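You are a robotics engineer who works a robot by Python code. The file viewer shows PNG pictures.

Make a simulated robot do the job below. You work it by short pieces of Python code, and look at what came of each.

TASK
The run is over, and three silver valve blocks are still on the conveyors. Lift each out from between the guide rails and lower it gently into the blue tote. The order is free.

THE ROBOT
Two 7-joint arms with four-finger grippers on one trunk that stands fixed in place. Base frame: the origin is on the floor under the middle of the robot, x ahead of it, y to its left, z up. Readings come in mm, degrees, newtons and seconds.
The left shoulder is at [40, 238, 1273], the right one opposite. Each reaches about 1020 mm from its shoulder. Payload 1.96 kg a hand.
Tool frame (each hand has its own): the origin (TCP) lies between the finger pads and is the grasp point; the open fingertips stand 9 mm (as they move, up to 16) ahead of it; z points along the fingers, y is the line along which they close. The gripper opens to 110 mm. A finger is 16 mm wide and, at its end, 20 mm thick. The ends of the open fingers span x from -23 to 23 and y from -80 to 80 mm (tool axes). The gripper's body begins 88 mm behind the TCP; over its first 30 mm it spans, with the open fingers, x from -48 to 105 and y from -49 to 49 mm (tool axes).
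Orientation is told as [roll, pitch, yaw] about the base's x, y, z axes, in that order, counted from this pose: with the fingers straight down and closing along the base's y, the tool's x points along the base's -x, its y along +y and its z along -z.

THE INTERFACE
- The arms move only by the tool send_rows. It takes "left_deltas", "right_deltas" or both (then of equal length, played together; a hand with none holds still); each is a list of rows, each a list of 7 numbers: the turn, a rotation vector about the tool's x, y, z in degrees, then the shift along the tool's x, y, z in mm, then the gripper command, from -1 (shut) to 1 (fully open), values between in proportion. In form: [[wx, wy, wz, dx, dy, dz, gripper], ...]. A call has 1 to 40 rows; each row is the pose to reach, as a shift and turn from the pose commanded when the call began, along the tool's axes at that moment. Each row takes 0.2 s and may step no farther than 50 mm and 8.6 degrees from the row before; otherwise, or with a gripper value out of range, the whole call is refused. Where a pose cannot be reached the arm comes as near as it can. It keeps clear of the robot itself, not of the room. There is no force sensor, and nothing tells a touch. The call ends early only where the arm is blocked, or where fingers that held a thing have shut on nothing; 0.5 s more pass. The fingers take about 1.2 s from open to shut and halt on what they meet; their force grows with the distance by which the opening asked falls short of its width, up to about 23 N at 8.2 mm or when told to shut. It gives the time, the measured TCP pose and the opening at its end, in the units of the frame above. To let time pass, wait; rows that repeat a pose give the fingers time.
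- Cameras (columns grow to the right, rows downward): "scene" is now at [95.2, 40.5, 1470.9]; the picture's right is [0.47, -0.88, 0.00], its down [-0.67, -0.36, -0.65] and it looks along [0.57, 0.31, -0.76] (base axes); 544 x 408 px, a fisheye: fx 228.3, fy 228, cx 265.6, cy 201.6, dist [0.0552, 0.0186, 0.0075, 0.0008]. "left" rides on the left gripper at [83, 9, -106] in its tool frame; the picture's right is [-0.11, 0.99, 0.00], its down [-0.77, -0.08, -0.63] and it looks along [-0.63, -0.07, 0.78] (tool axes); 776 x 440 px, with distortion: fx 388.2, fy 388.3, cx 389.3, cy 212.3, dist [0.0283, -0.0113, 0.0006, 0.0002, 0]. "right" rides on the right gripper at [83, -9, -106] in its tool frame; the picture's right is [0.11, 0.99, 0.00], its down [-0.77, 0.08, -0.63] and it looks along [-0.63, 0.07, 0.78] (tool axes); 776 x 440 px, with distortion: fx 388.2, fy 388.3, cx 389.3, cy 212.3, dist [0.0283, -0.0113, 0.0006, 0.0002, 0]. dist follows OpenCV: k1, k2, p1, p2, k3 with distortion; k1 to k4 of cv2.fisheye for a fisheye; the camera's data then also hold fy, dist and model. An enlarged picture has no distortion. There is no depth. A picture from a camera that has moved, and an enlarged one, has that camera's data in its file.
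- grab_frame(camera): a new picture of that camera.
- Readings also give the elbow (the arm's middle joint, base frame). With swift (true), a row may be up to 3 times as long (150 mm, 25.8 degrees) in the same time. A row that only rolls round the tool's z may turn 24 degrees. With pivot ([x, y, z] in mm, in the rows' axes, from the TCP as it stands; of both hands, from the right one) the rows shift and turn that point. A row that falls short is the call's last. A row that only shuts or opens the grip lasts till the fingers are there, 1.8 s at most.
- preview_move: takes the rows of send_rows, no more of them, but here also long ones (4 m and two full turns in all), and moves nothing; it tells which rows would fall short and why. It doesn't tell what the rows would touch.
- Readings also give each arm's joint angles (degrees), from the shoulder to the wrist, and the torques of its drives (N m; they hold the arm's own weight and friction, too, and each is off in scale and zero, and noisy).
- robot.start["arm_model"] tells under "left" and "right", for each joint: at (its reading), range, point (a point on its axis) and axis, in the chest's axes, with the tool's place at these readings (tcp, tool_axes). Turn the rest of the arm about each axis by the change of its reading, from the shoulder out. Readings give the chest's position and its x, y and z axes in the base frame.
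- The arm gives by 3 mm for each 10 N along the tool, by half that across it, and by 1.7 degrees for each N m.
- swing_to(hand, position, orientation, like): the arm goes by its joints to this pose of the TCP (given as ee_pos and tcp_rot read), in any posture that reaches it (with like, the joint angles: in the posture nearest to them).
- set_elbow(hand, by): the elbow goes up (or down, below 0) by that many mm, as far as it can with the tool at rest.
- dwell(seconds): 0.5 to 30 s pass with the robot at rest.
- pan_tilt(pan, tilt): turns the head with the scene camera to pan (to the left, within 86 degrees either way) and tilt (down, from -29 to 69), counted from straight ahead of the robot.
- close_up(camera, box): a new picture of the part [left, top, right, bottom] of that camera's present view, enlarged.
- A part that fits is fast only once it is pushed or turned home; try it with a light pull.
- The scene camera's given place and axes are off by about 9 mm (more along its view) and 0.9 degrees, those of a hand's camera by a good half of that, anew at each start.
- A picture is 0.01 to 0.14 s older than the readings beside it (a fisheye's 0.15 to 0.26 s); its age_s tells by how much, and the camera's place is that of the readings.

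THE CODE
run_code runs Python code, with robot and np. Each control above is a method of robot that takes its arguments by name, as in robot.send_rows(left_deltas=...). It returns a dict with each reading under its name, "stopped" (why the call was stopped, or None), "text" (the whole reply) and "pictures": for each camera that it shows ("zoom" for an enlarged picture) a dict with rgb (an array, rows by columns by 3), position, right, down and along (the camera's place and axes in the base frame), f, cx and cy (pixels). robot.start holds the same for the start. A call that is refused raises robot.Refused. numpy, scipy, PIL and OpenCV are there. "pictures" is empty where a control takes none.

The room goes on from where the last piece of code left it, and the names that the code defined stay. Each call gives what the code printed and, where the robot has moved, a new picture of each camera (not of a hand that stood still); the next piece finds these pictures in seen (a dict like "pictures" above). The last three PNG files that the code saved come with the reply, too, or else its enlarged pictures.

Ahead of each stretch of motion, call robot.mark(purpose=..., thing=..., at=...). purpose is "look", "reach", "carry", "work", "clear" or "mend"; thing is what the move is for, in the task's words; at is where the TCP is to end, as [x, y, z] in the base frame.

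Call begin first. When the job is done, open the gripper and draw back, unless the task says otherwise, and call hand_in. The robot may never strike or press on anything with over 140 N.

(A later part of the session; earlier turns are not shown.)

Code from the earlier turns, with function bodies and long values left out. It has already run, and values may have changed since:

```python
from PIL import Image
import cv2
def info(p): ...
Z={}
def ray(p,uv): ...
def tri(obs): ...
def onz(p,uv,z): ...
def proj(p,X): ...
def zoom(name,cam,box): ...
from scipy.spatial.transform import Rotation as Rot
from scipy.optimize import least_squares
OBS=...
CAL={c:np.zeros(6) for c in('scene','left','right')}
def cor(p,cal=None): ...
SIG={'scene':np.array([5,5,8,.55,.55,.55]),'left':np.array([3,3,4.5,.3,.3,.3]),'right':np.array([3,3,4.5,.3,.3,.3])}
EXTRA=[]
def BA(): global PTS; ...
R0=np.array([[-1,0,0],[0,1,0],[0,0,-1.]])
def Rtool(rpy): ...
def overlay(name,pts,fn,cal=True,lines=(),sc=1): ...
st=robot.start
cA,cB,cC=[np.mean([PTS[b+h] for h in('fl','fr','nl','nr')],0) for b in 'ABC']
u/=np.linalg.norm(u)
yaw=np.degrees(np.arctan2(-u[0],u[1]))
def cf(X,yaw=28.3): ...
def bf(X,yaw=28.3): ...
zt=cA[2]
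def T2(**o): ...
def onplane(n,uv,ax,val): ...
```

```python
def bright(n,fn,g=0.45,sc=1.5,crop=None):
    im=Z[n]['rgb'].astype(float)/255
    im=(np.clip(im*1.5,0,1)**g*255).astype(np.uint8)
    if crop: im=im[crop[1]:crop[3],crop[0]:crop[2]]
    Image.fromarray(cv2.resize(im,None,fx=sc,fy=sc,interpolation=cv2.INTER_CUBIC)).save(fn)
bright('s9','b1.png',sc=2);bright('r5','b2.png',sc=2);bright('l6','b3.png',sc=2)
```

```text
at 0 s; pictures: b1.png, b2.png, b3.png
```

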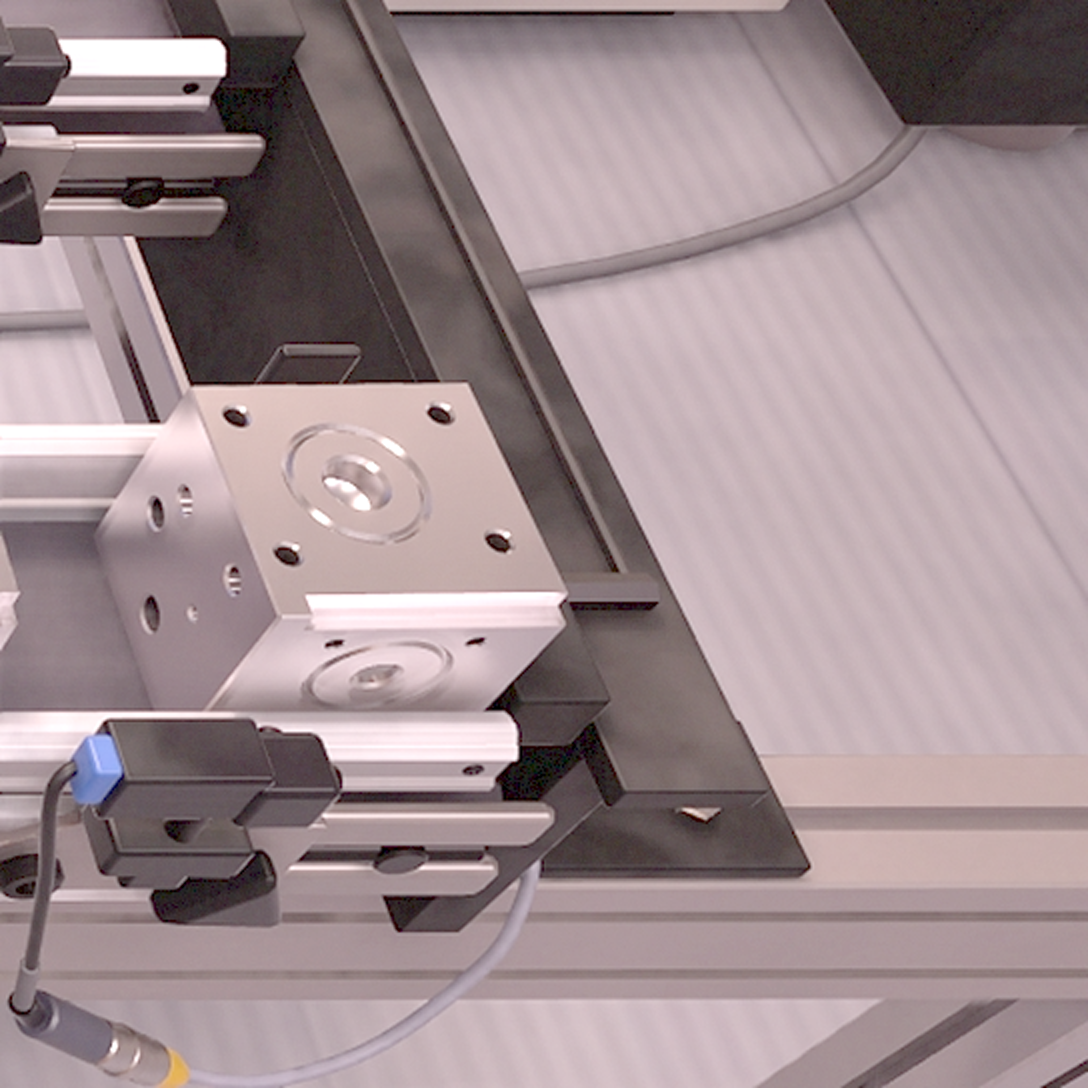

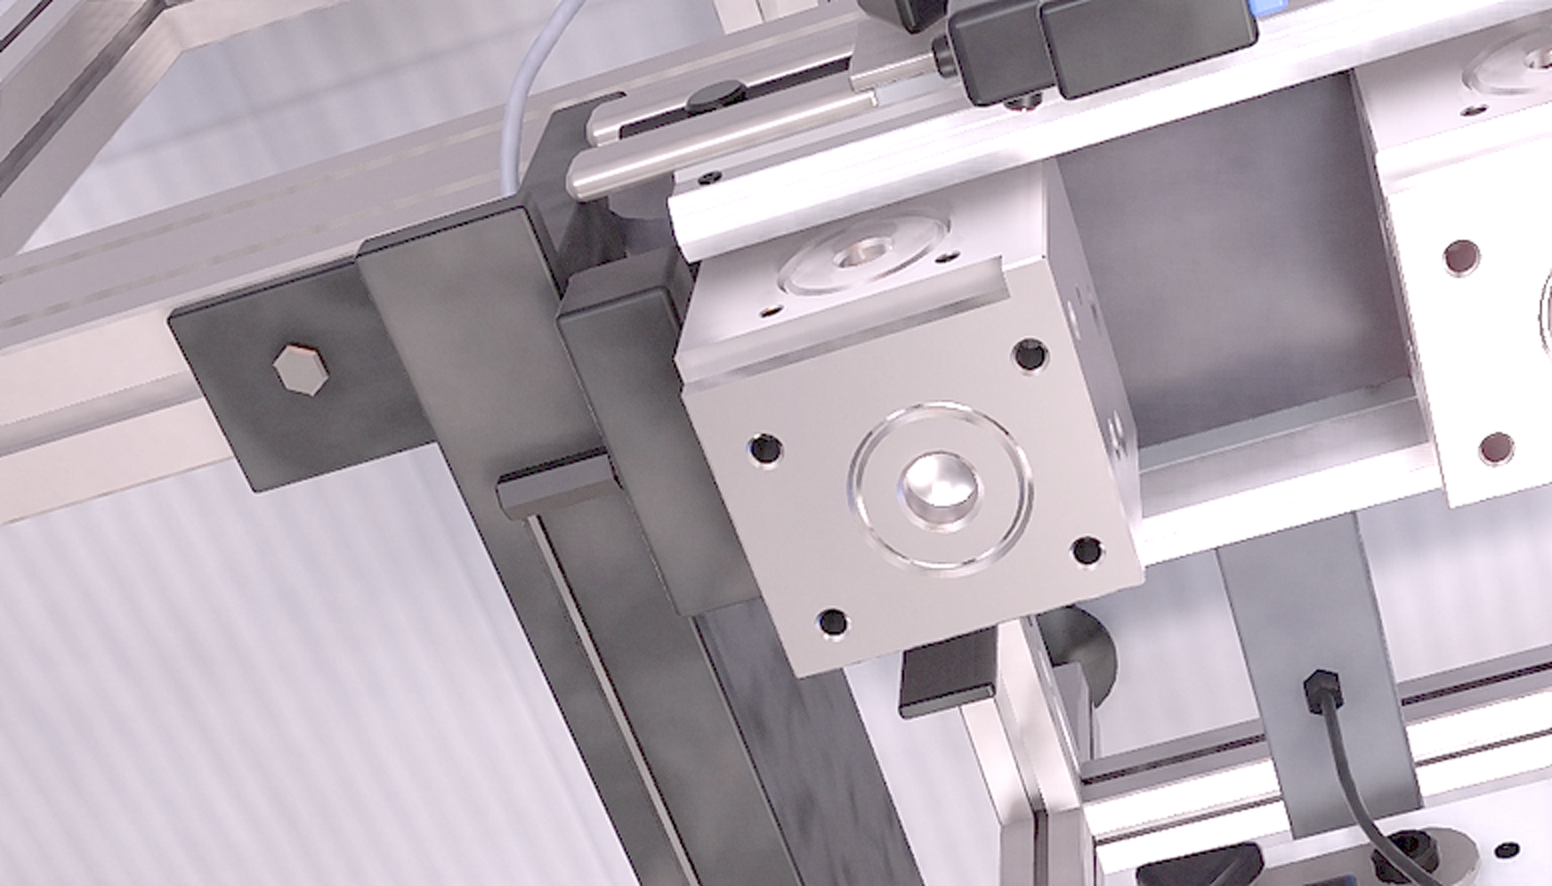

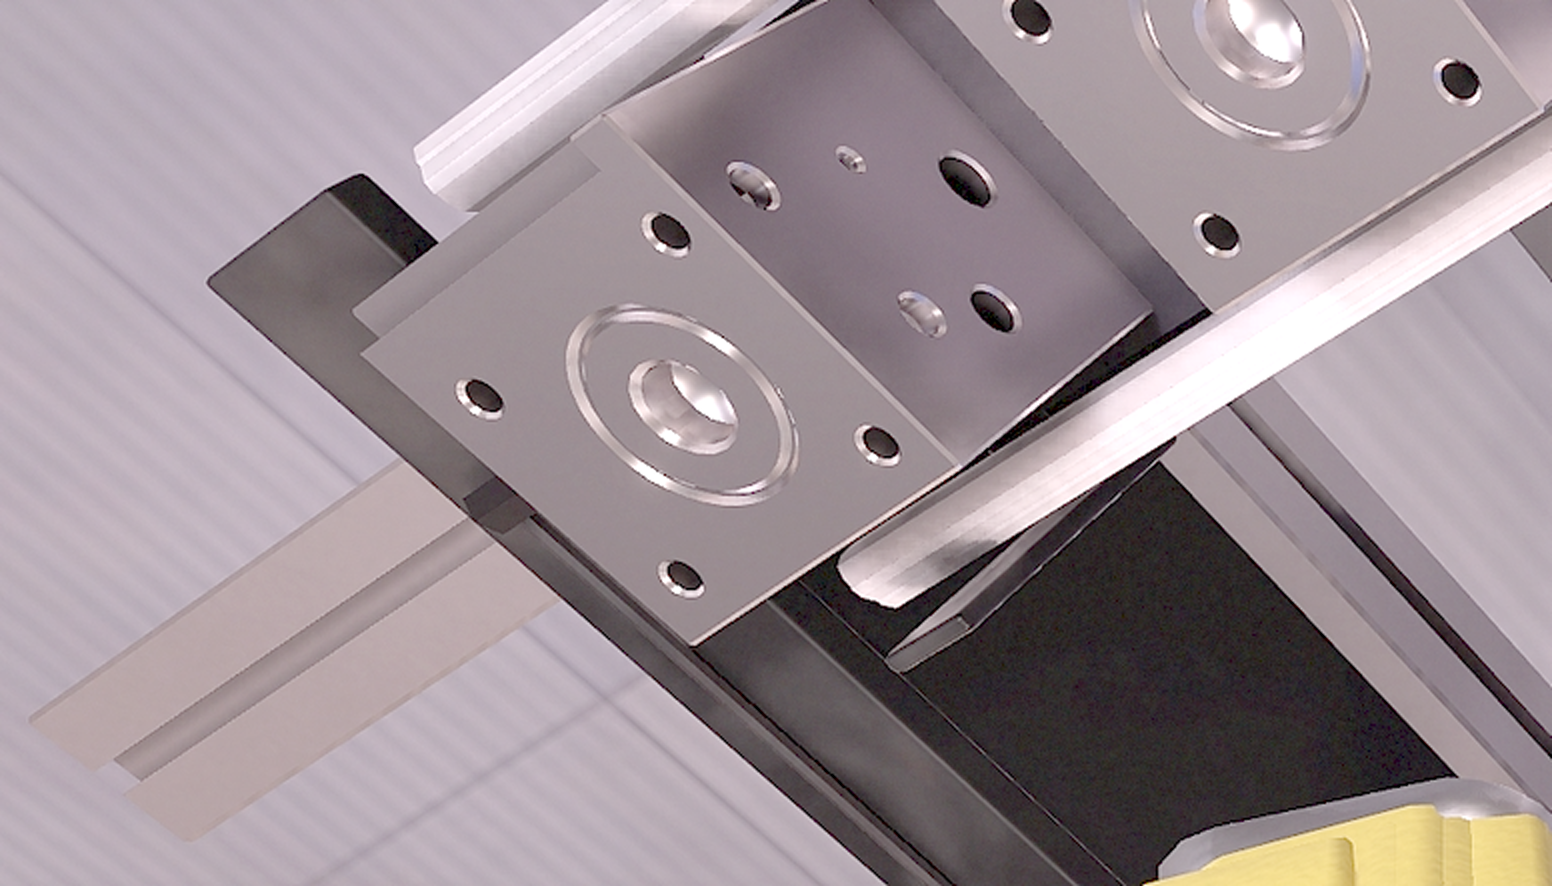

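```python
print('stop corner',T2(s9=(304,350),r5=(279,158.5)))
print('beam corner',T2(s9=(384,396),r5=(178,129),l6=(104,141)))
print('lug',T2(s9=(328,300),r5=(249,244)))
print('reflector',T2(s9=(180,173),r5=(451,358),l6=(451,336)))
print('sensor',T2(s9=(126,360),r5=(530,48)))
def rect(a0,a1,b0,b1,z):
    c=[bf([a0,b0,z]),bf([a1,b0,z]),bf([a1,b1,z]),bf([a0,b1,z])];return [(c[i],c[(i+1)%4]) for i in range(4)]
L=rect(641,912,-216,-39,981)+rect(650,904,-207,-48,867)
overlay('s6',[],'o1.png',lines=L,sc=2);overlay('l2',[],'o2.png',lines=L,sc=2)

state=dict(robot.start)
CMD={h:(np.array(state[h+'_ee_pos'],float),Rtool(state[h+'_tcp_rot'])) for h in('left','right')}
def row(h,p,R,g,base=None):
    p0,Rc=base or CMD[h]
    return [*np.degrees(Rot.from_matrix(Rc.T@R).as_rotvec()).tolist(),*(Rc.T@(np.array(p)-p0)).tolist(),float(g)]
Rg=Rtool([0,0,28.3])
for nm,b in(('A',-100),('B',-238.5),('C',-373)):
    W=[[450,b,1000],[450,b,875],[450,b,1060],[780,-128,1060],[865,-128,1060],[865,-128,912]]
    r=robot.preview_move(left_deltas=[row('left',bf(w),Rg,1) for w in W]);print(nm,r['text'])
```

```text
stop corner (array([ 415. , -439.9,  858. ]), [0.1, 0.1])
beam corner (array([ 395.3, -478.2,  846.4]), [0.6, 0.6, 0.1])
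lug (array([ 447.4, -468. ,  853.5]), [0.3, 0.3])
reflector (array([ 508. , -396. ,  884.8]), [1.0, 0.7, 0.5])
sensor (array([ 391.7, -327.4,  891.8]), [0.2, 0.2])
A left hand would fall short: row 5, 6 (row 5: joint 7 at its end (1 is at the shoulder); short by 7.0 mm and 0.0 degrees; no clear posture reaches the last pose from here; it does with the tool turned by [14.0, -26.0, 0.0] degrees about the base axes)
B left hand would fall short: row 5, 6 (row 5: joint 7 at its end (1 is at the shoulder); short by 8.0 mm and 0.0 degrees; no clear posture reaches the last pose from here; it does with the tool turned by [14.0, -26.0, 0.0] degrees about the base axes)
C left hand would fall short: row 5, 6 (row 5: joint 7 at its end (1 is at the shoulder); short by 8.0 mm and 0.0 degrees; no clear posture reaches the last pose from here; it does with the tool turned by [14.0, -26.0, 0.0] degrees about the base axes)
at 0 s; pictures: scene, o1.png, o2.png
```

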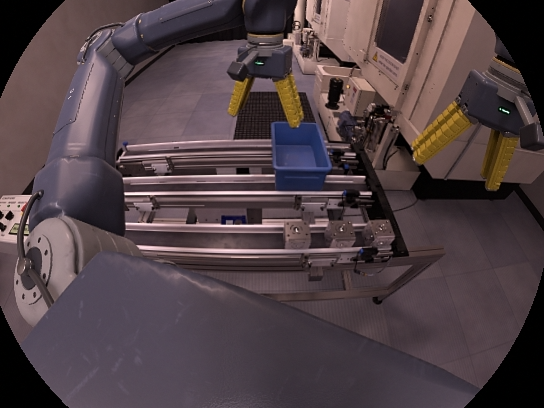

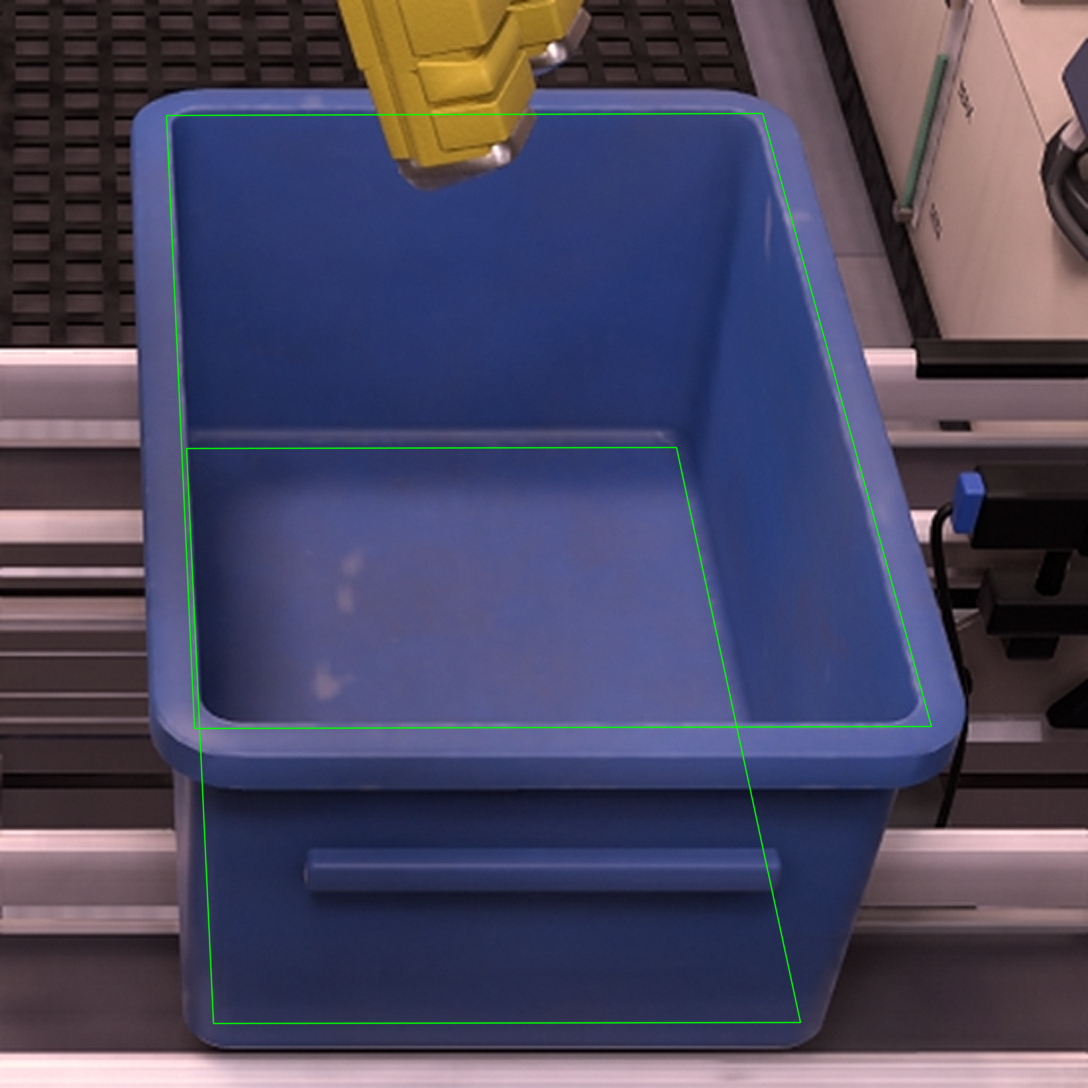

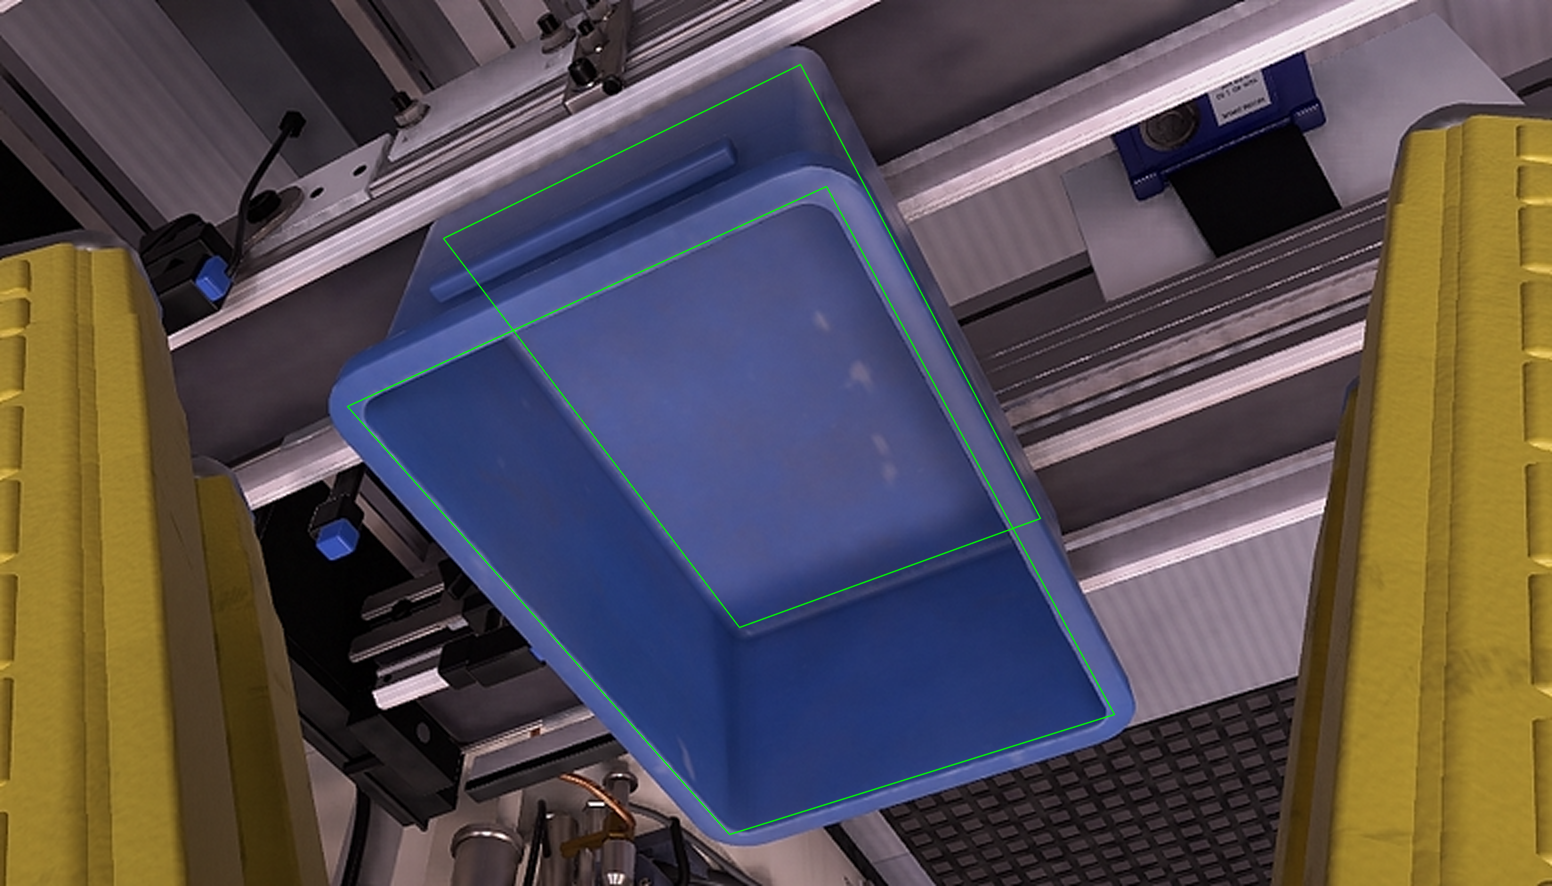

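```python
p=dict(robot.start['pictures']['left']);p['cam']='left';Z['L0']=p
t0,Rl=CMD['left']
def toolplane(n,uv,ax,val,t=t0,R=Rl):
    o,d=ray(cor(Z[n]),uv);o=R.T@(o-t);d=R.T@d;return o+d*(val-o[ax])/d[ax]
for uv in [(582,126),(574,150),(568,200),(556,300),(545,408),(648,126),(730,425),(217,162),(224,180),(232,220),(255,420),(156,168),(90,425)]:
    print(uv,toolplane('L0',uv,0,23))
print()
for uv in [(400,466),(388,434),(383,430),(322,218),(308,192),(436,460),(380,208),(132,404),(187,197),(90,392),(125,210)]:
    print(uv,toolplane('s7',uv,0,23))
for a in(830,840,850):
    W=[[450,-100,1000],[450,-100,880],[450,-100,960],[560,-110,1060],[a-100,-128,1060],[a,-128,1000],[a,-128,915]]
    r=robot.preview_move(left_deltas=[row('left',bf(w),Rg,1) for w in W]);print(a,r['text'])
print(r.keys())
zoom('s10','scene',[270,70,320,132])
zoom('l7','left',[480,100,700,300])
```

```text
(582, 126) [23.  60.2  3.2]
(574, 150) [ 23.   53.1 -10.1]
(568, 200) [ 23.   43.9 -32.2]
(556, 300) [ 23.   31.7 -61.1]
(545, 408) [ 23.   23.8 -80.2]
(648, 126) [23.  77.6 -0.6]
(730, 425) [ 23.   47.4 -83.4]
(217, 162) [ 23.  -55.9   2.1]
(224, 180) [ 23.  -49.6  -9.2]
(232, 220) [ 23.  -40.7 -29.1]
(255, 420) [ 23.  -20.3 -80. ]
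(156, 168) [ 23.  -76.3   1.8]
(90, 425) [ 23.  -47.6 -79.3]

(400, 466) [ 23.  -63.4   8.5]
(388, 434) [ 23.  -57.4  -4.2]
(383, 430) [ 23.  -55.2  -5.5]
(322, 218) [ 23.  -27.3 -79.4]
(308, 192) [ 23. -22. -87.]
(436, 460) [ 23.  -77.8   2.7]
(380, 208) [ 23.  -48.1 -85.4]
(132, 404) [23.  56.3  5.7]
(187, 197) [ 23.   24.3 -79.4]
(90, 392) [23.  76.2  4.2]
(125, 210) [ 23.   50.1 -71.7]
830 every row is in reach
840 every row is in reach
850 every row is in reach
dict_keys(['stopped', 'text', 'every row is in reach', 'pictures'])
s10 1633.6 37.8 1055.9
l7 861.8 -52.6 248.4
at 0 s; pictures: scene, 029_zoom.png, 030_zoom.png
```

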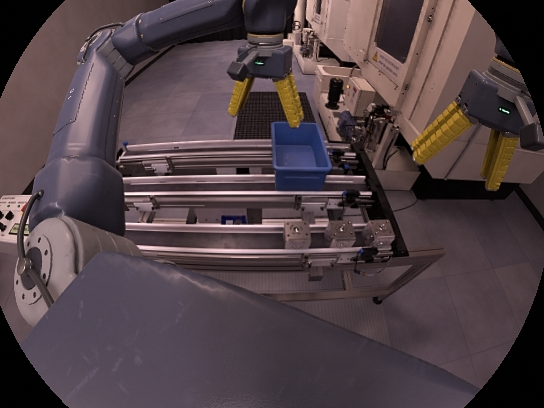

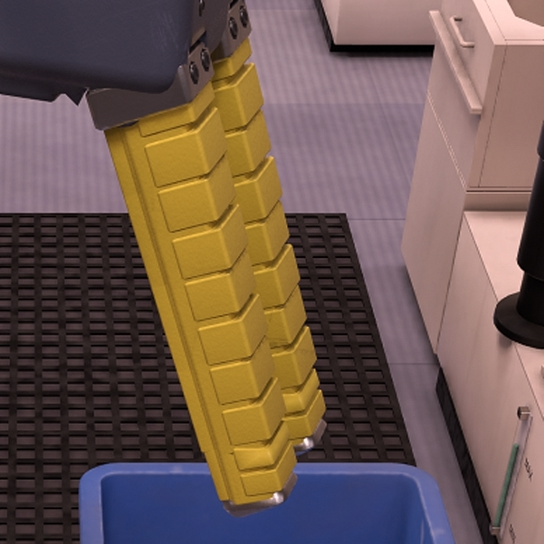

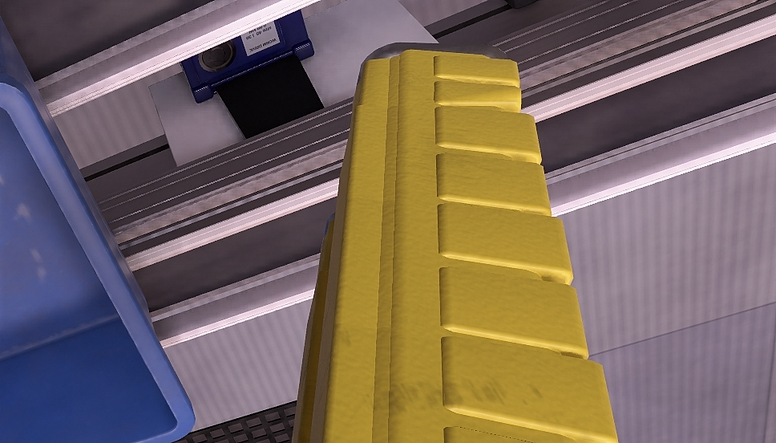

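```python
from scipy.spatial.transform import Slerp
def G(w): return float(np.clip(w/55-1,-1,1))
def dense(P,rad):
    P=[np.array(p,float) for p in P];out=[P[0]]
    def seg(a,b):
        n=max(1,int(np.linalg.norm(b-a)));return [a+(b-a)*t for t in np.linspace(0,1,n+1)[1:]]
    for i in range(1,len(P)-1):
        d0=P[i]-out[-1];d1=P[i+1]-P[i];l0,l1=np.linalg.norm(d0),np.linalg.norm(d1);r=rad[i-1]
        a=P[i]-d0/l0*min(r,l0*.999);b=P[i]+d1/l1*min(r,l1*(.5 if i<len(P)-2 else .999))
        out+=seg(out[-1],a);out+=[(1-t)**2*a+2*t*(1-t)*P[i]+t*t*b for t in np.linspace(0,1,int(2*r)+2)[1:]]
    out+=seg(out[-1],P[-1]);return np.array(out)
def plan(W,rad=(),R1=None,g0=1,g1=None,v=200,acc=300,slow0=(0,1),slow1=(0,1),h='left'):
    p0,Rc=CMD[h];R1=Rc if R1 is None else R1;g1=g0 if g1 is None else g1
    D=dense([p0]+list(W),rad);s=np.r_[0,np.cumsum(np.linalg.norm(np.diff(D,axis=0),axis=1))];S=s[-1];m=(s[1:]+s[:-1])/2
    vv=np.minimum(v,np.minimum(np.sqrt(2*acc*m),np.sqrt(2*acc*(S-m))))
    if slow0[0]: vv=np.minimum(vv,np.sqrt(slow0[1]**2+2*acc*np.maximum(0,m-slow0[0])))
    if slow1[0]: vv=np.minimum(vv,np.sqrt(slow1[1]**2+2*acc*np.maximum(0,S-m-slow1[0])))
    t=np.r_[0,np.cumsum(np.diff(s)/np.maximum(vv,1e-3))];n=int(np.ceil(t[-1]/.2))
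    ss=np.interp(np.linspace(0,t[-1],n+1)[1:],t,s);sl=Slerp([0,1],Rot.from_matrix([Rc,R1]))
    return [(np.array([np.interp(x,s,D[:,k]) for k in range(3)]),sl(min(1,x/S/.85)).as_matrix(),g0+(g1-g0)*min(1,x/S/.6)) for x in ss]
def show(r,h='left'):
    print('stopped',r['stopped'],'t',r['time'],'pos',r[h+'_ee_pos'],'cf',cf(r[h+'_ee_pos']),'cmd',cf(CMD[h][0]),'rot',r[h+'_tcp_rot'],'w',r[h+'_width']);print(' q',r[h+'_joint angles'],'tau',list(r[h+'_joint torques']),'elbow',r[h+'_elbow'])
def run(P,h='left'):
    global state
    rows=[row(h,*x) for x in P]
    pv=robot.preview_move(**{h+'_deltas':rows})
    if 'every row is in reach' not in pv['text']: print('NOT RUN',pv['text']);raise RuntimeError('preview')
    r=robot.send_rows(**{h+'_deltas':rows});state=r
    CMD[h]=(P[-1][0],P[-1][1]);show(r,h)
    if r['stopped']: print(r['text']);raise RuntimeError('stopped')
    return r
tgt=bf([450.3,-100,965])
robot.mark(purpose='reach',thing='first silver valve block',at=bf([450.3,-100,884]).tolist())
r=run(plan([bf([450.3,-100,1060]),tgt],[80],Rg,g0=G(98),v=220))
```

```text
stopped None t 2.6 pos [443.4, 129.2, 965.0] cf [451.7 -96.5 965. ] cmd [ 450.3 -100.   965. ] rot [0.1, 0.1, 28.5] w 98.6
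 q [78.9, 35.9, -90.1, 125.7, -136.2, 109.3, -96.9] tau [29.41, 0.09, 11.98, 2.8, 0.13, -0.32, -0.28] elbow [410.1, 470.6, 1202.3]
at 3 s; pictures: scene, left
```

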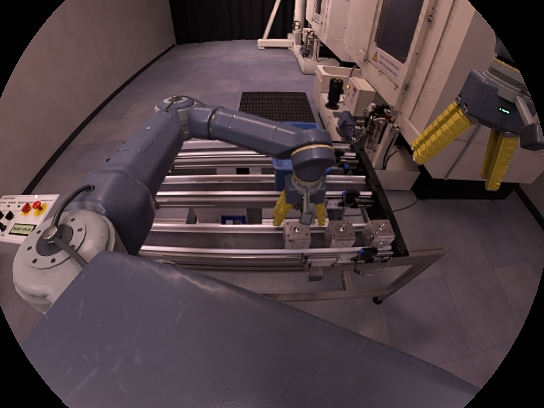

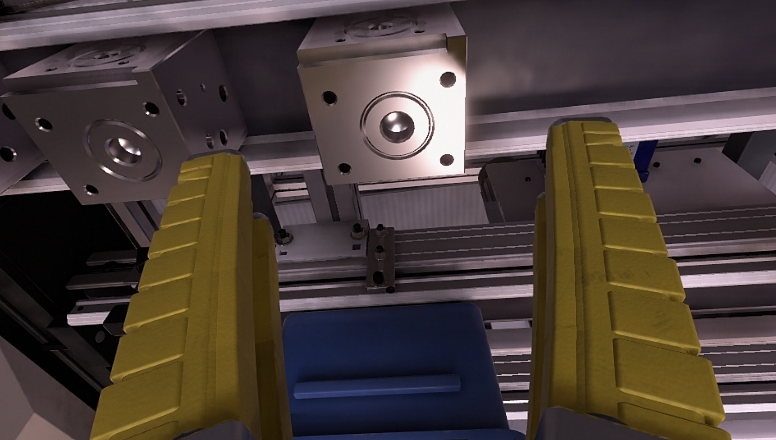

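```python
g=robot.grab_frame(camera='left');print(g['text']);Z['L1']=dict(g['pictures']['left'],cam='left');print(info(Z['L1']))
def FK(q,h='left'):
    m=robot.start['arm_model'][h];p=np.array(m['tcp']);R=np.array(m['tool_axes']).T
    for i in range(6,-1,-1):
        M=Rot.from_rotvec(np.radians(q[i]-m['at'][i])*np.array(m['axis'][i])).as_matrix();o=np.array(m['point'][i]);p=o+M@(p-o);R=M@R
    return p+np.array(robot.start['chest position']),R
print(cf(FK(r['left_joint angles'])[0]))
zoom('l8','left',[270,20,510,200]);zoom('l9','left',[0,50,220,215]);zoom('s11','scene',[262,170,342,250])
for n in('Afl','Afr','Anl','Anr'): print(n,proj(cor(Z['l8']),PTS[n]))
for n in('Bfr','Bnl','Bnr','Cfl'): print(n,proj(cor(Z['l9']),PTS[n]))
```

```text
taken
{'position': [368.4, 96.0, 1071.3], 'right': [-0.3804, 0.9249, 0.0008], 'down': [0.7203, 0.2957, 0.6275], 'along': [0.5801, 0.2392, -0.7787], 'f': 388.2, 'cx': 389.3, 'cy': 212.3, 'fy': 388.3, 'dist': [0.0283, -0.0113, 0.0006, 0.0002, 0.0], 'model': 'radial', 'age_s': 0.114, 'cam': 'left'}
[453.4 -98.7 965.1]
l8 960.0 386.2 472.8
l9 1049.8 1071.9 435.4
s11 1486.3 23.6 213.6
Afl [536.8 339.4]
Afr [280.7 362.5]
Anl [539.2 138.9]
Anr [242.5 185.5]
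Bfr [271.4 373.2]
Bnl [431.4 152.1]
Bnr [145.7 197. ]
Cfl [-110.   400.8]
at 3 s; pictures: 036_zoom.png, 037_zoom.png, 038_zoom.png
```

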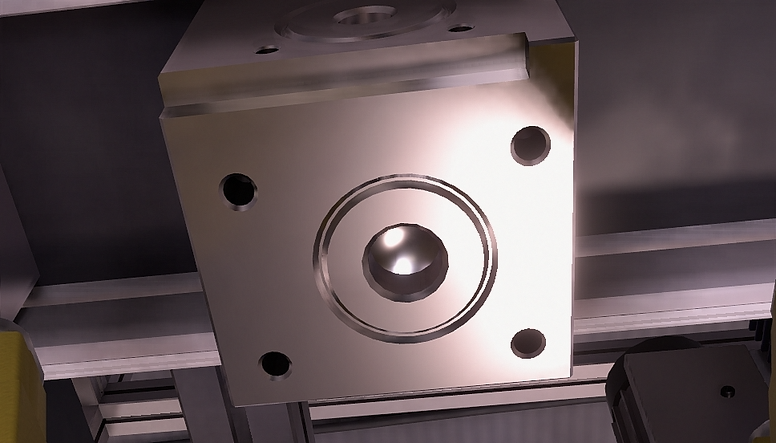

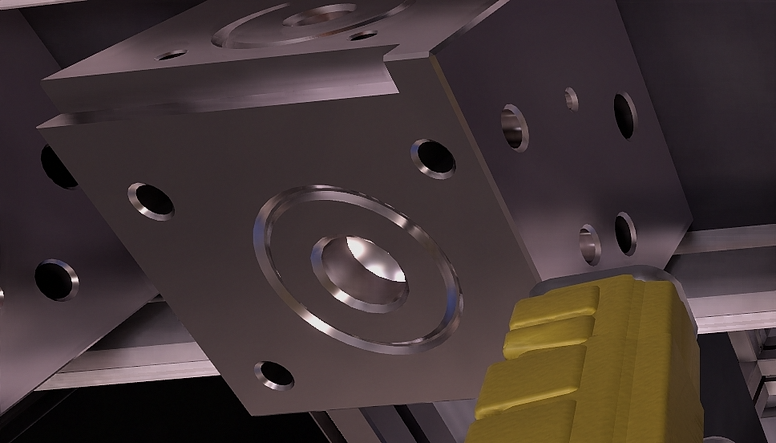

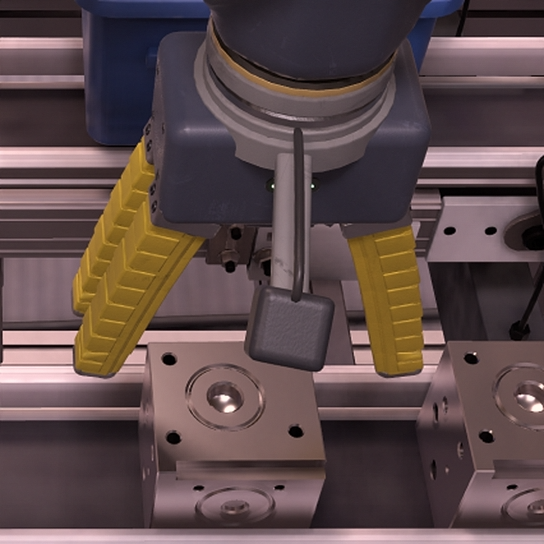

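```python
for n,uv in dict(Afl=(528,343),Afr=(275,365),Anl=(530.5,146),Anr=(238,191)).items(): OBS[n]['l8']=uv
for n,uv in dict(Bfr=(274,375.5),Bnl=(433,159),Bnr=(150.5,201.5)).items(): OBS[n]['l9']=uv
BA()
t1=np.array(state['left_ee_pos']);R1=Rtool(state['left_tcp_rot'])
zt=PTS['Afl'][2]
for uv in [(571,377),(235,406),(578,41),(160,119)]:
    X=onz(cor(Z['l8']),uv,zt);print(cf(X),R1.T@(X-t1))
for uv in [(560,122),(617,124),(550,408),(235,155),(182,161),(250,420)]: print(uv,toolplane('L1',uv,0,23,t1,R1))
for uv in [(112,375),(75,366),(128,345),(204,238),(157,230),(381,371),(423,366),(376,340),(361,238),(414,228)]: print(uv,toolplane('s11',uv,0,23,t1,R1))
```

```text
scene [-4.69, 9.89, -8.44, -0.4, -0.1, 0.09]
left [0.4, 1.06, -1.58, -0.19, 0.12, -0.24]
right [2.15, 3.1, 5.18, -0.28, -0.03, 0.15]
cost 9.802778363667212 152
Afl [454.3 164.4 899.6] [1.9 1.9 2.8]
Afr [479.9 117.2 899.6] [1.8 1.8 2.8]
Anl [417.1 145.2 899.6] [1.8 1.9 2.8]
Anr [445.9  98.5 899.6] [1.8 1.8 2.8]
Bfl [520.9  41.8 899.6] [1.7 1.7 2.8]
Bfr [546.2  -5.5 899.6] [1.7 1.7 2.8]
Bnl [483.5  22.9 899.6] [1.7 1.7 2.8]
Bnr [512.  -23.9 899.5] [1.6 1.7 2.8]
Cfl [584.1 -78.4 899.6] [1.7 1.9 2.8]
Cfr [ 610.4 -125.1  899.5] [1.8 2.  2.8]
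Cnl [546.9 -97.6 899.6] [1.7 1.9 2.8]
Cnr [ 576.2 -144.   899.6] [1.8 2.  2.8]
h1 [679.2  80.4 799.1] [2.1 1.9 3.3]
h2 [690.8  59.4 798.9] [2.2 1.9 3.4]
knob [808.1  71.1 901.6] [3.  2.1 3.8]
rh3 [960.5  60.7 848.8] [4.5 2.5 4.6]
sp1 [739.  300.7 865.4] [6.1 2.3 7.6]
sp2 [795.5 317.8 864.3] [7.8 2.6 8.6]
sp3 [778.1 312.7 865.6] [7.3 2.5 8.2]
tfr [912.4 253.7 858.3] [9.8 2.4 8.8]
wsp [868.8 227.9 973. ] [7.9 2.2 6.3]
[487.4 -61.5 899.6] [-36.   34.7  65.4]
[ 487.7 -135.   899.6] [-36.1 -38.8  65.3]
[418.7 -61.8 899.6] [32.7 34.7 65.5]
[ 424.6 -136.   899.6] [ 27.1 -39.5  65.4]
(560, 122) [23.  53.4  2.1]
(617, 124) [23.  68.1 -2.4]
(550, 408) [ 23.   24.1 -82.2]
(235, 155) [ 23.  -48.6   0. ]
(182, 161) [ 23.  -65.7  -0.9]
(250, 420) [ 23. -20. -82.]
(112, 375) [23.  56.9  3.8]
(75, 366) [23.  72.3 -2.8]
(128, 345) [ 23.   51.5 -17.6]
(204, 238) [ 23.   27.6 -85.2]
(157, 230) [ 23.   44.9 -89.9]
(381, 371) [ 23.  -52.7   1.5]
(423, 366) [ 23.  -69.1  -2.1]
(376, 340) [ 23.  -46.7 -20.5]
(361, 238) [ 23.  -29.5 -85. ]
(414, 228) [ 23.  -47.7 -90.6]
at 3 s; pictures: none, as the robot has not moved
```

```python
gA=bf([452,-103.3,876])
robot.mark(purpose='reach',thing='first silver valve block',at=gA.tolist())
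P=plan([bf([452,-103.3,925]),gA],[15],Rg,g0=G(98),v=120)
P.append((gA,Rg,-1))
r=run(P)
zoom('s12','scene',[262,185,342,265])
```

```text
stopped None t 5.4 pos [446.0, 125.4, 873.6] cf [ 452.1 -101.   873.6] cmd [ 452.  -103.3  876. ] rot [0.1, 0.1, 28.5] w 75.4
 q [70.7, 34.8, -94.4, 120.6, -143.4, 102.8, -96.2] tau [28.93, 0.49, 11.11, 3.65, 0.23, -0.27, -0.4] elbow [404.6, 465.7, 1143.7]
s12 1473.8 23.4 111.1
at 5 s; pictures: scene, left, 041_zoom.png
```

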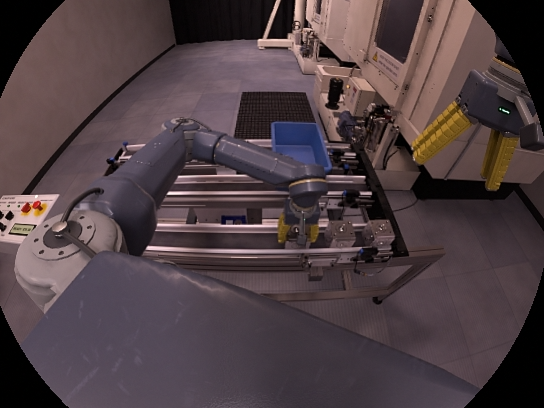

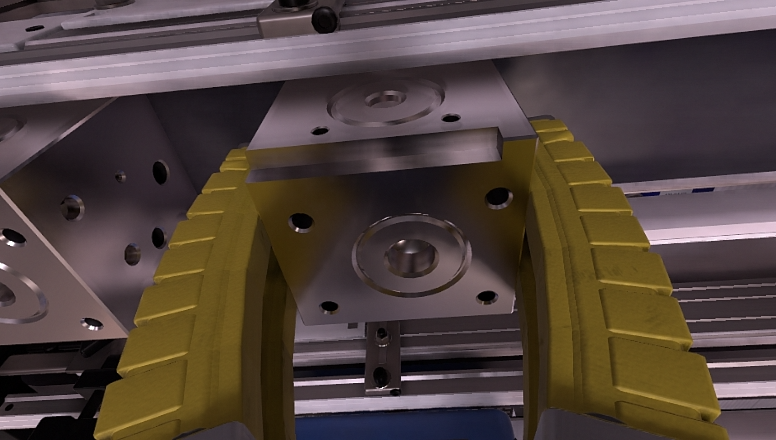

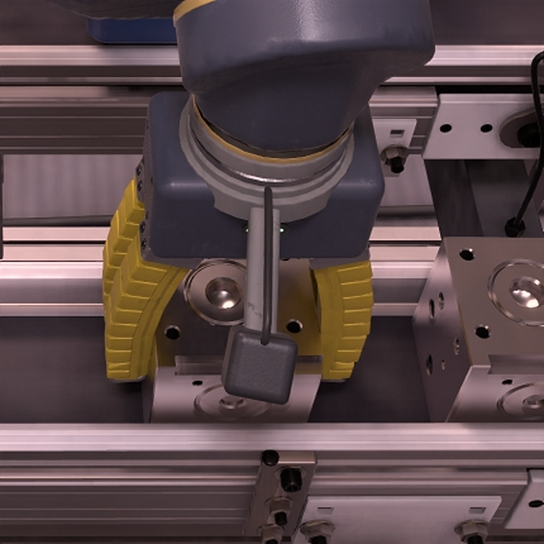

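```python
HM=np.mean([[cf(PTS[b+h])-np.mean([cf(PTS[b+k]) for k in('fl','fr','nl','nr')],0) for h in('fl','fr','nl','nr')] for b in 'AB'],0)
HM=HM+(np.mean([cf(PTS['A'+k]) for k in('fl','fr','nl','nr')],0)-np.array([453.2,-98.6,899.6]))
print(HM)
def blockpose(p,uvs,st,x0=None):
    # pose of the block's top centre; uvs order fl,fr,nl,nr
    C=cor(p);t=np.array(st['left_ee_pos']);R=Rtool(st['left_tcp_rot'])
    def f(x):
        M=Rot.from_euler('xyz',x[3:],degrees=True).as_matrix()
        return np.concatenate([proj(C,x[:3]+M@m)-uv for m,uv in zip(HM,uvs)])
    s=least_squares(f,np.r_[t+[0,0,23] if x0 is None else x0,0,0,28.3])
    print('top cf',cf(s.x[:3]),'tool',R.T@(s.x[:3]-t),'rpy',s.x[3:],'res',np.abs(s.fun).max().round(2));return s.x
Z['L2']=dict(seen['left'],cam='left')
blockpose(Z['L2'],[(487,297.5),(329.5,307.5),(499,198.5),(301,222.5)],state)
robot.mark(purpose='carry',thing='first silver valve block',at=bf([850,-131,912]).tolist())
r=run(plan([bf([452,-103.3,940])],[],Rg,g0=-1,v=80,acc=200))
```

```text
[[ 24.8  27.9  -0. ]
 [ 24.8 -25.8  -0. ]
 [-17.   28.8   0. ]
 [-14.  -26.   -0. ]]
top cf [ 452.  -101.   901.6] tool [  0.2   0.1 -28. ] rpy [ 0.2  0.2 28.6] res 0.13
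stopped None t 7.0 pos [445.5, 123.6, 939.8] cf [ 450.8 -102.4  939.8] cmd [ 452.  -103.3  940. ] rot [0.1, 0.1, 28.5] w 75.4
 q [76.3, 35.2, -91.3, 124.3, -138.8, 107.9, -96.6] tau [33.45, -0.63, 14.86, 3.31, 0.12, -0.26, -0.28] elbow [407.3, 466.3, 1182.3]
at 7 s; pictures: scene, left
```

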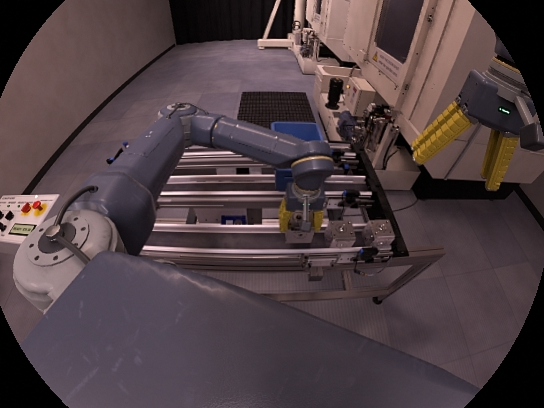

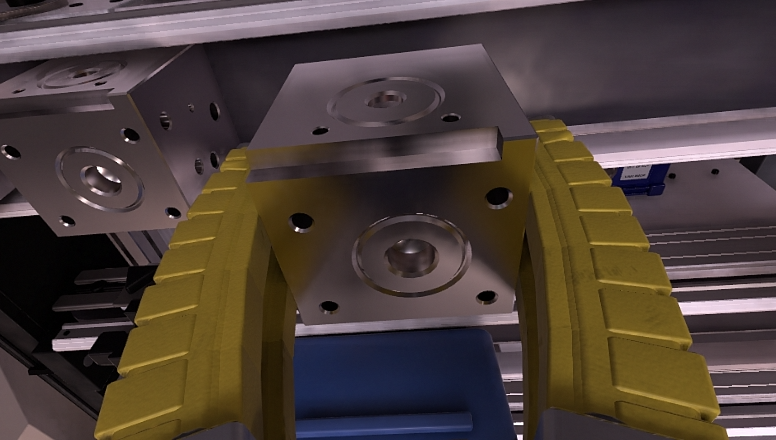

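```python
Z['L3']=dict(seen['left'],cam='left');st3=state
blockpose(Z['L3'],[(487,297.5),(329.5,307.5),(499,198),(301,222)],state)
blockpose(Z['l8'],[OBS['A'+k]['l8'] for k in('fl','fr','nl','nr')],dict(left_ee_pos=t1,left_tcp_rot=[.1,.1,28.5]),x0=cA)
t3=np.array(state['left_ee_pos']);R3=Rtool(state['left_tcp_rot'])
for uv in[(295,64),(483,43),(538,136)]: print(toolplane('L3',uv,0,34.5,t3,R3))
zoom('l10','left',[0,90,230,245]);zoom('l11','left',[30,240,260,400]);zoom('l12','left',[270,300,540,440])
for n in('Bfl','Bfr','Bnl','Bnr'): print(n,proj(cor(Z['l10']),PTS[n]))
```

```text
top cf [451.1 -99.4 964.5] tool [ -0.2   3.  -24.7] rpy [ 0.3 -0.  28.5] res 0.2
top cf [453.1 -98.6 899.8] tool [-1.6 -2.3 65.2] rpy [ 0.1  0.  28.5] res 0.15
[ 34.5 -33.1  48.2]
[34.5 40.3 48.8]
[ 34.5  39.5 -24.9]
l10 1114.5 1137.9 349.1
l11 1081.8 1059.5 -75.6
l12 1121.0 343.1 -210.4
Bfl [523.7 351.9]
Bfr [227.4 375.4]
Bnl [404.5 133.2]
Bnr [ 71.3 182.7]
at 7 s; pictures: 046_zoom.png, 047_zoom.png, 048_zoom.png
```

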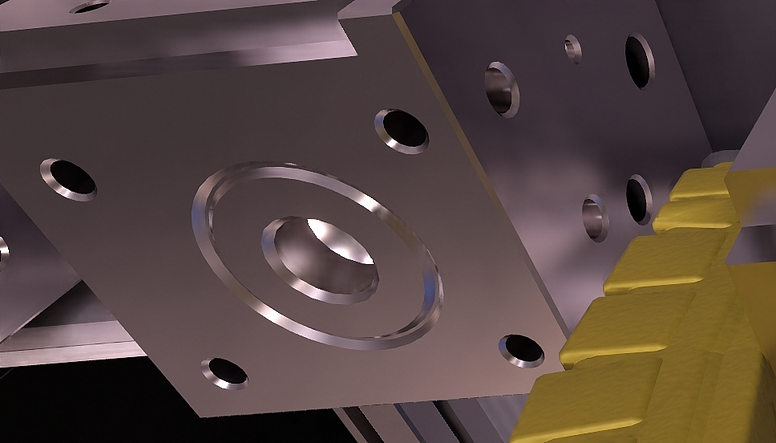

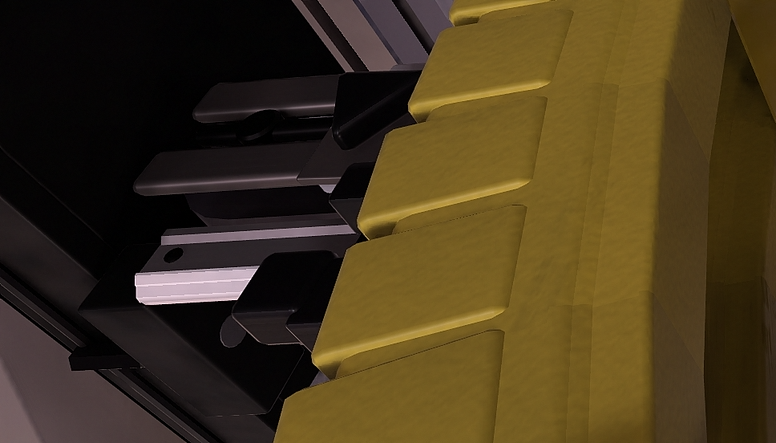

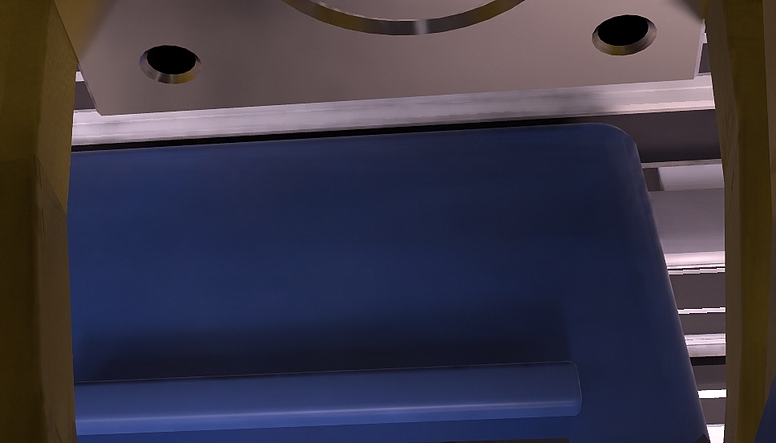

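```python
CR=np.array([[-0.11,0.99,0],[-0.77,-0.08,-0.63],[-0.63,-0.07,0.78]])
CRm=(R1.T@np.array([Z['L1']['right'],Z['L1']['down'],Z['L1']['along']]).T)
def tcp_of(p):
    R=np.array([p['right'],p['down'],p['along']]).T@CRm.T
    return dict(left_ee_pos=np.array(p['position'])-R@np.array([83,9,-106.]),left_tcp_rot=Rot.from_matrix(R@R0.T).as_euler('xyz',degrees=True))
for n in('L0','L1','l8','L2','L3','l10'): s_=tcp_of(Z[n]);print(n,cf(s_['left_ee_pos']),s_['left_tcp_rot'])
blockpose(Z['L3'],[(487,297.5),(329.5,307.5),(499,198),(301,222)],tcp_of(Z['L3']))
print('nl',T2(s6=(104,358),l3=(682,247)))
print('nr',T2(s6=(457,357),l4=(97,49),r4=(467,273)))
print('fl',T2(s6=(88,57),l4=(697,300)))
print('fr',T2(s6=(378,56),l4=(393,392)))
print('floor',cf(PTS['tfr']),cf(PTS['sp1']),cf(PTS['sp2']),cf(PTS['sp3']))
print('rail1 hole',T2(s5=(390,364),r2=(116,157)),'rail2 hole',T2(s9=(95.5,44),l11=(173,255),r4=(141,191)),'rail3',cf(PTS['rh3']))
print('near rail end',T2(s5=(413,336),r2=(103,196),l1=(95,195)))
print('rib left',T2(s6=(153,433),l3=(602,203),l12=(580,390)))
print('tote bottom edge',[onplane('l12',(400,133),0,a) for a in(648,652,656)],[onplane('s6',(250,523),0,a) for a in(648,652,656)])
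for uv in[(250,216),(250,222),(365,330)]: print('floor edge',onplane('s6',uv,2,865))
for uv in[(520,194),(300,104)]: print('floor edge',onplane('l4',uv,2,865))
for uv in[(250,361),(120,55),(92,200),(417,200)]: print('rim edge',onplane('s6',uv,2,979.5))
for uv in[(540,347),(240,225),(620,150),(150,16)]: print('rim edge',onplane('l4',uv,2,979.5))
```

```text
L0 [ 527.3   -5.2 1236.4] [0.  0.  6.5]
L1 [452.7 -98.7 965.1] [ 0.1  0.1 28.5]
l8 [452.7 -98.7 965.1] [ 0.1  0.1 28.5]
L2 [ 452.7 -104.1  876.8] [ 0.1 -0.  28.5]
L3 [ 451.8 -102.5  939.7] [ 0.3  0.  28.4]
l10 [ 451.8 -102.5  939.7] [ 0.3  0.  28.4]
top cf [451.1 -99.4 964.5] tool [  0.7   3.2 -24.8] rpy [ 0.3 -0.  28.5] res 0.2
nl (array([652.1, -41.1, 976.3]), [0.1, 0.1])
nr (array([ 649. , -211.2,  979.3]), [0.7, 0.8, 0.6])
fl (array([917.3, -40.2, 980.1]), [0.4, 0.4])
fr (array([ 914.9, -212.5,  981.2]), [0.3, 0.3])
floor [ 923.7 -209.2  858.3] [793.2 -85.6 865.4] [851.1 -97.3 864.3] [833.3 -93.5 865.6]
rail1 hole (array([ 402.6, -403.1,  847.4]), [0.2, 0.2]) rail2 hole (array([ 636.4, -401.9,  847.9]), [0.5, 0.6, 0.7]) rail3 [ 874.4 -401.9  848.8]
near rail end (array([ 411.8, -411.5,  859. ]), [1.0, 0.8, 0.3])
rib left (array([643.6, -67. , 934.7]), [0.6, 1.0, 0.8])
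tote bottom edge [array([ 648. , -105. ,  860.7]), array([ 652. , -105.2,  858. ]), array([ 656. , -105.4,  855.3])] [array([ 648. , -124.5,  861.5]), array([ 652. , -125.4,  857.1]), array([ 656. , -126.2,  852.8])]
floor edge [ 917.6 -149.4  865. ]
floor edge [ 911.2 -148.8  865. ]
floor edge [ 803.6 -208.6  865. ]
floor edge [ 918.8 -128.1  865. ]
floor edge [ 794.9 -209.3  865. ]
rim edge [ 646.1 -111.3  979.5]
rim edge [920.  -59.1 979.5]
rim edge [775.7 -38.4 979.5]
rim edge [ 775.1 -213.2  979.5]
rim edge [ 917.2 -126.1  979.5]
rim edge [ 765.4 -215.3  979.5]
rim edge [802.8 -38.5 979.5]
rim edge [ 644.8 -180.7  979.5]
at 7 s; pictures: none, as the robot has not moved
```

```python
pA=bf([852,-129,911])
robot.mark(purpose='carry',thing='first silver valve block',at=pA.tolist())
P=plan([bf([480,-108,1062]),bf([770,-129,1062]),bf([852,-129,1000]),pA],[110,60,50],Rg,g0=-1,v=200,acc=250,slow1=(12,22))
for x in P: print(cf(x[0]),end=' ')
print(len(P))
r=run(P)
Z['L4']=dict(robot.grab_frame(camera='left')['pictures']['left'],cam='left');s_=tcp_of(Z['L4']);print(cf(s_['left_ee_pos']),s_['left_tcp_rot'])
zoom('s13','scene',[258,105,348,195])
```

```text
[ 453.3 -103.5  945.8] [ 456.8 -104.1  960.5] [ 464.3 -105.1  983.5] [ 480.1 -106.9 1012.8] [ 507.1 -109.5 1039.5] [ 541.5 -112.3 1055.7] [ 579.1 -115.2 1061.7] [ 617.3 -117.9 1062. ] [ 655.5 -120.7 1062. ] [ 693.7 -123.5 1062. ] [ 731.9 -126.1 1060.9] [ 769.3 -128.1 1053. ] [ 803.6 -129.  1036.3] [ 832.  -129.  1010.8] [ 848.3 -129.   978.6] [ 852.  -129.   951.2] [ 852.  -129.   932.7] [ 852.  -129.   923.3] [ 852. -129.  919.] [ 852.  -129.   914.8] [ 852. -129.  911.] 21
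stopped None t 11.7 pos [810.8, 290.5, 913.3] cf [ 851.6 -128.6  913.3] cmd [ 852. -129.  911.] rot [0.1, 0.2, 28.5] w 75.4
 q [80.9, 13.3, -93.7, 21.8, -116.8, 95.5, -171.9] tau [42.85, -0.66, 4.94, -0.6, -0.17, -0.06, -0.23] elbow [471.9, 309.9, 1202.0]
[ 852.1 -129.4  914.2] [ 0.1  0.1 28.5]
s13 1253.3 46.6 580.0
at 12 s; pictures: scene, left, 052_zoom.png
```

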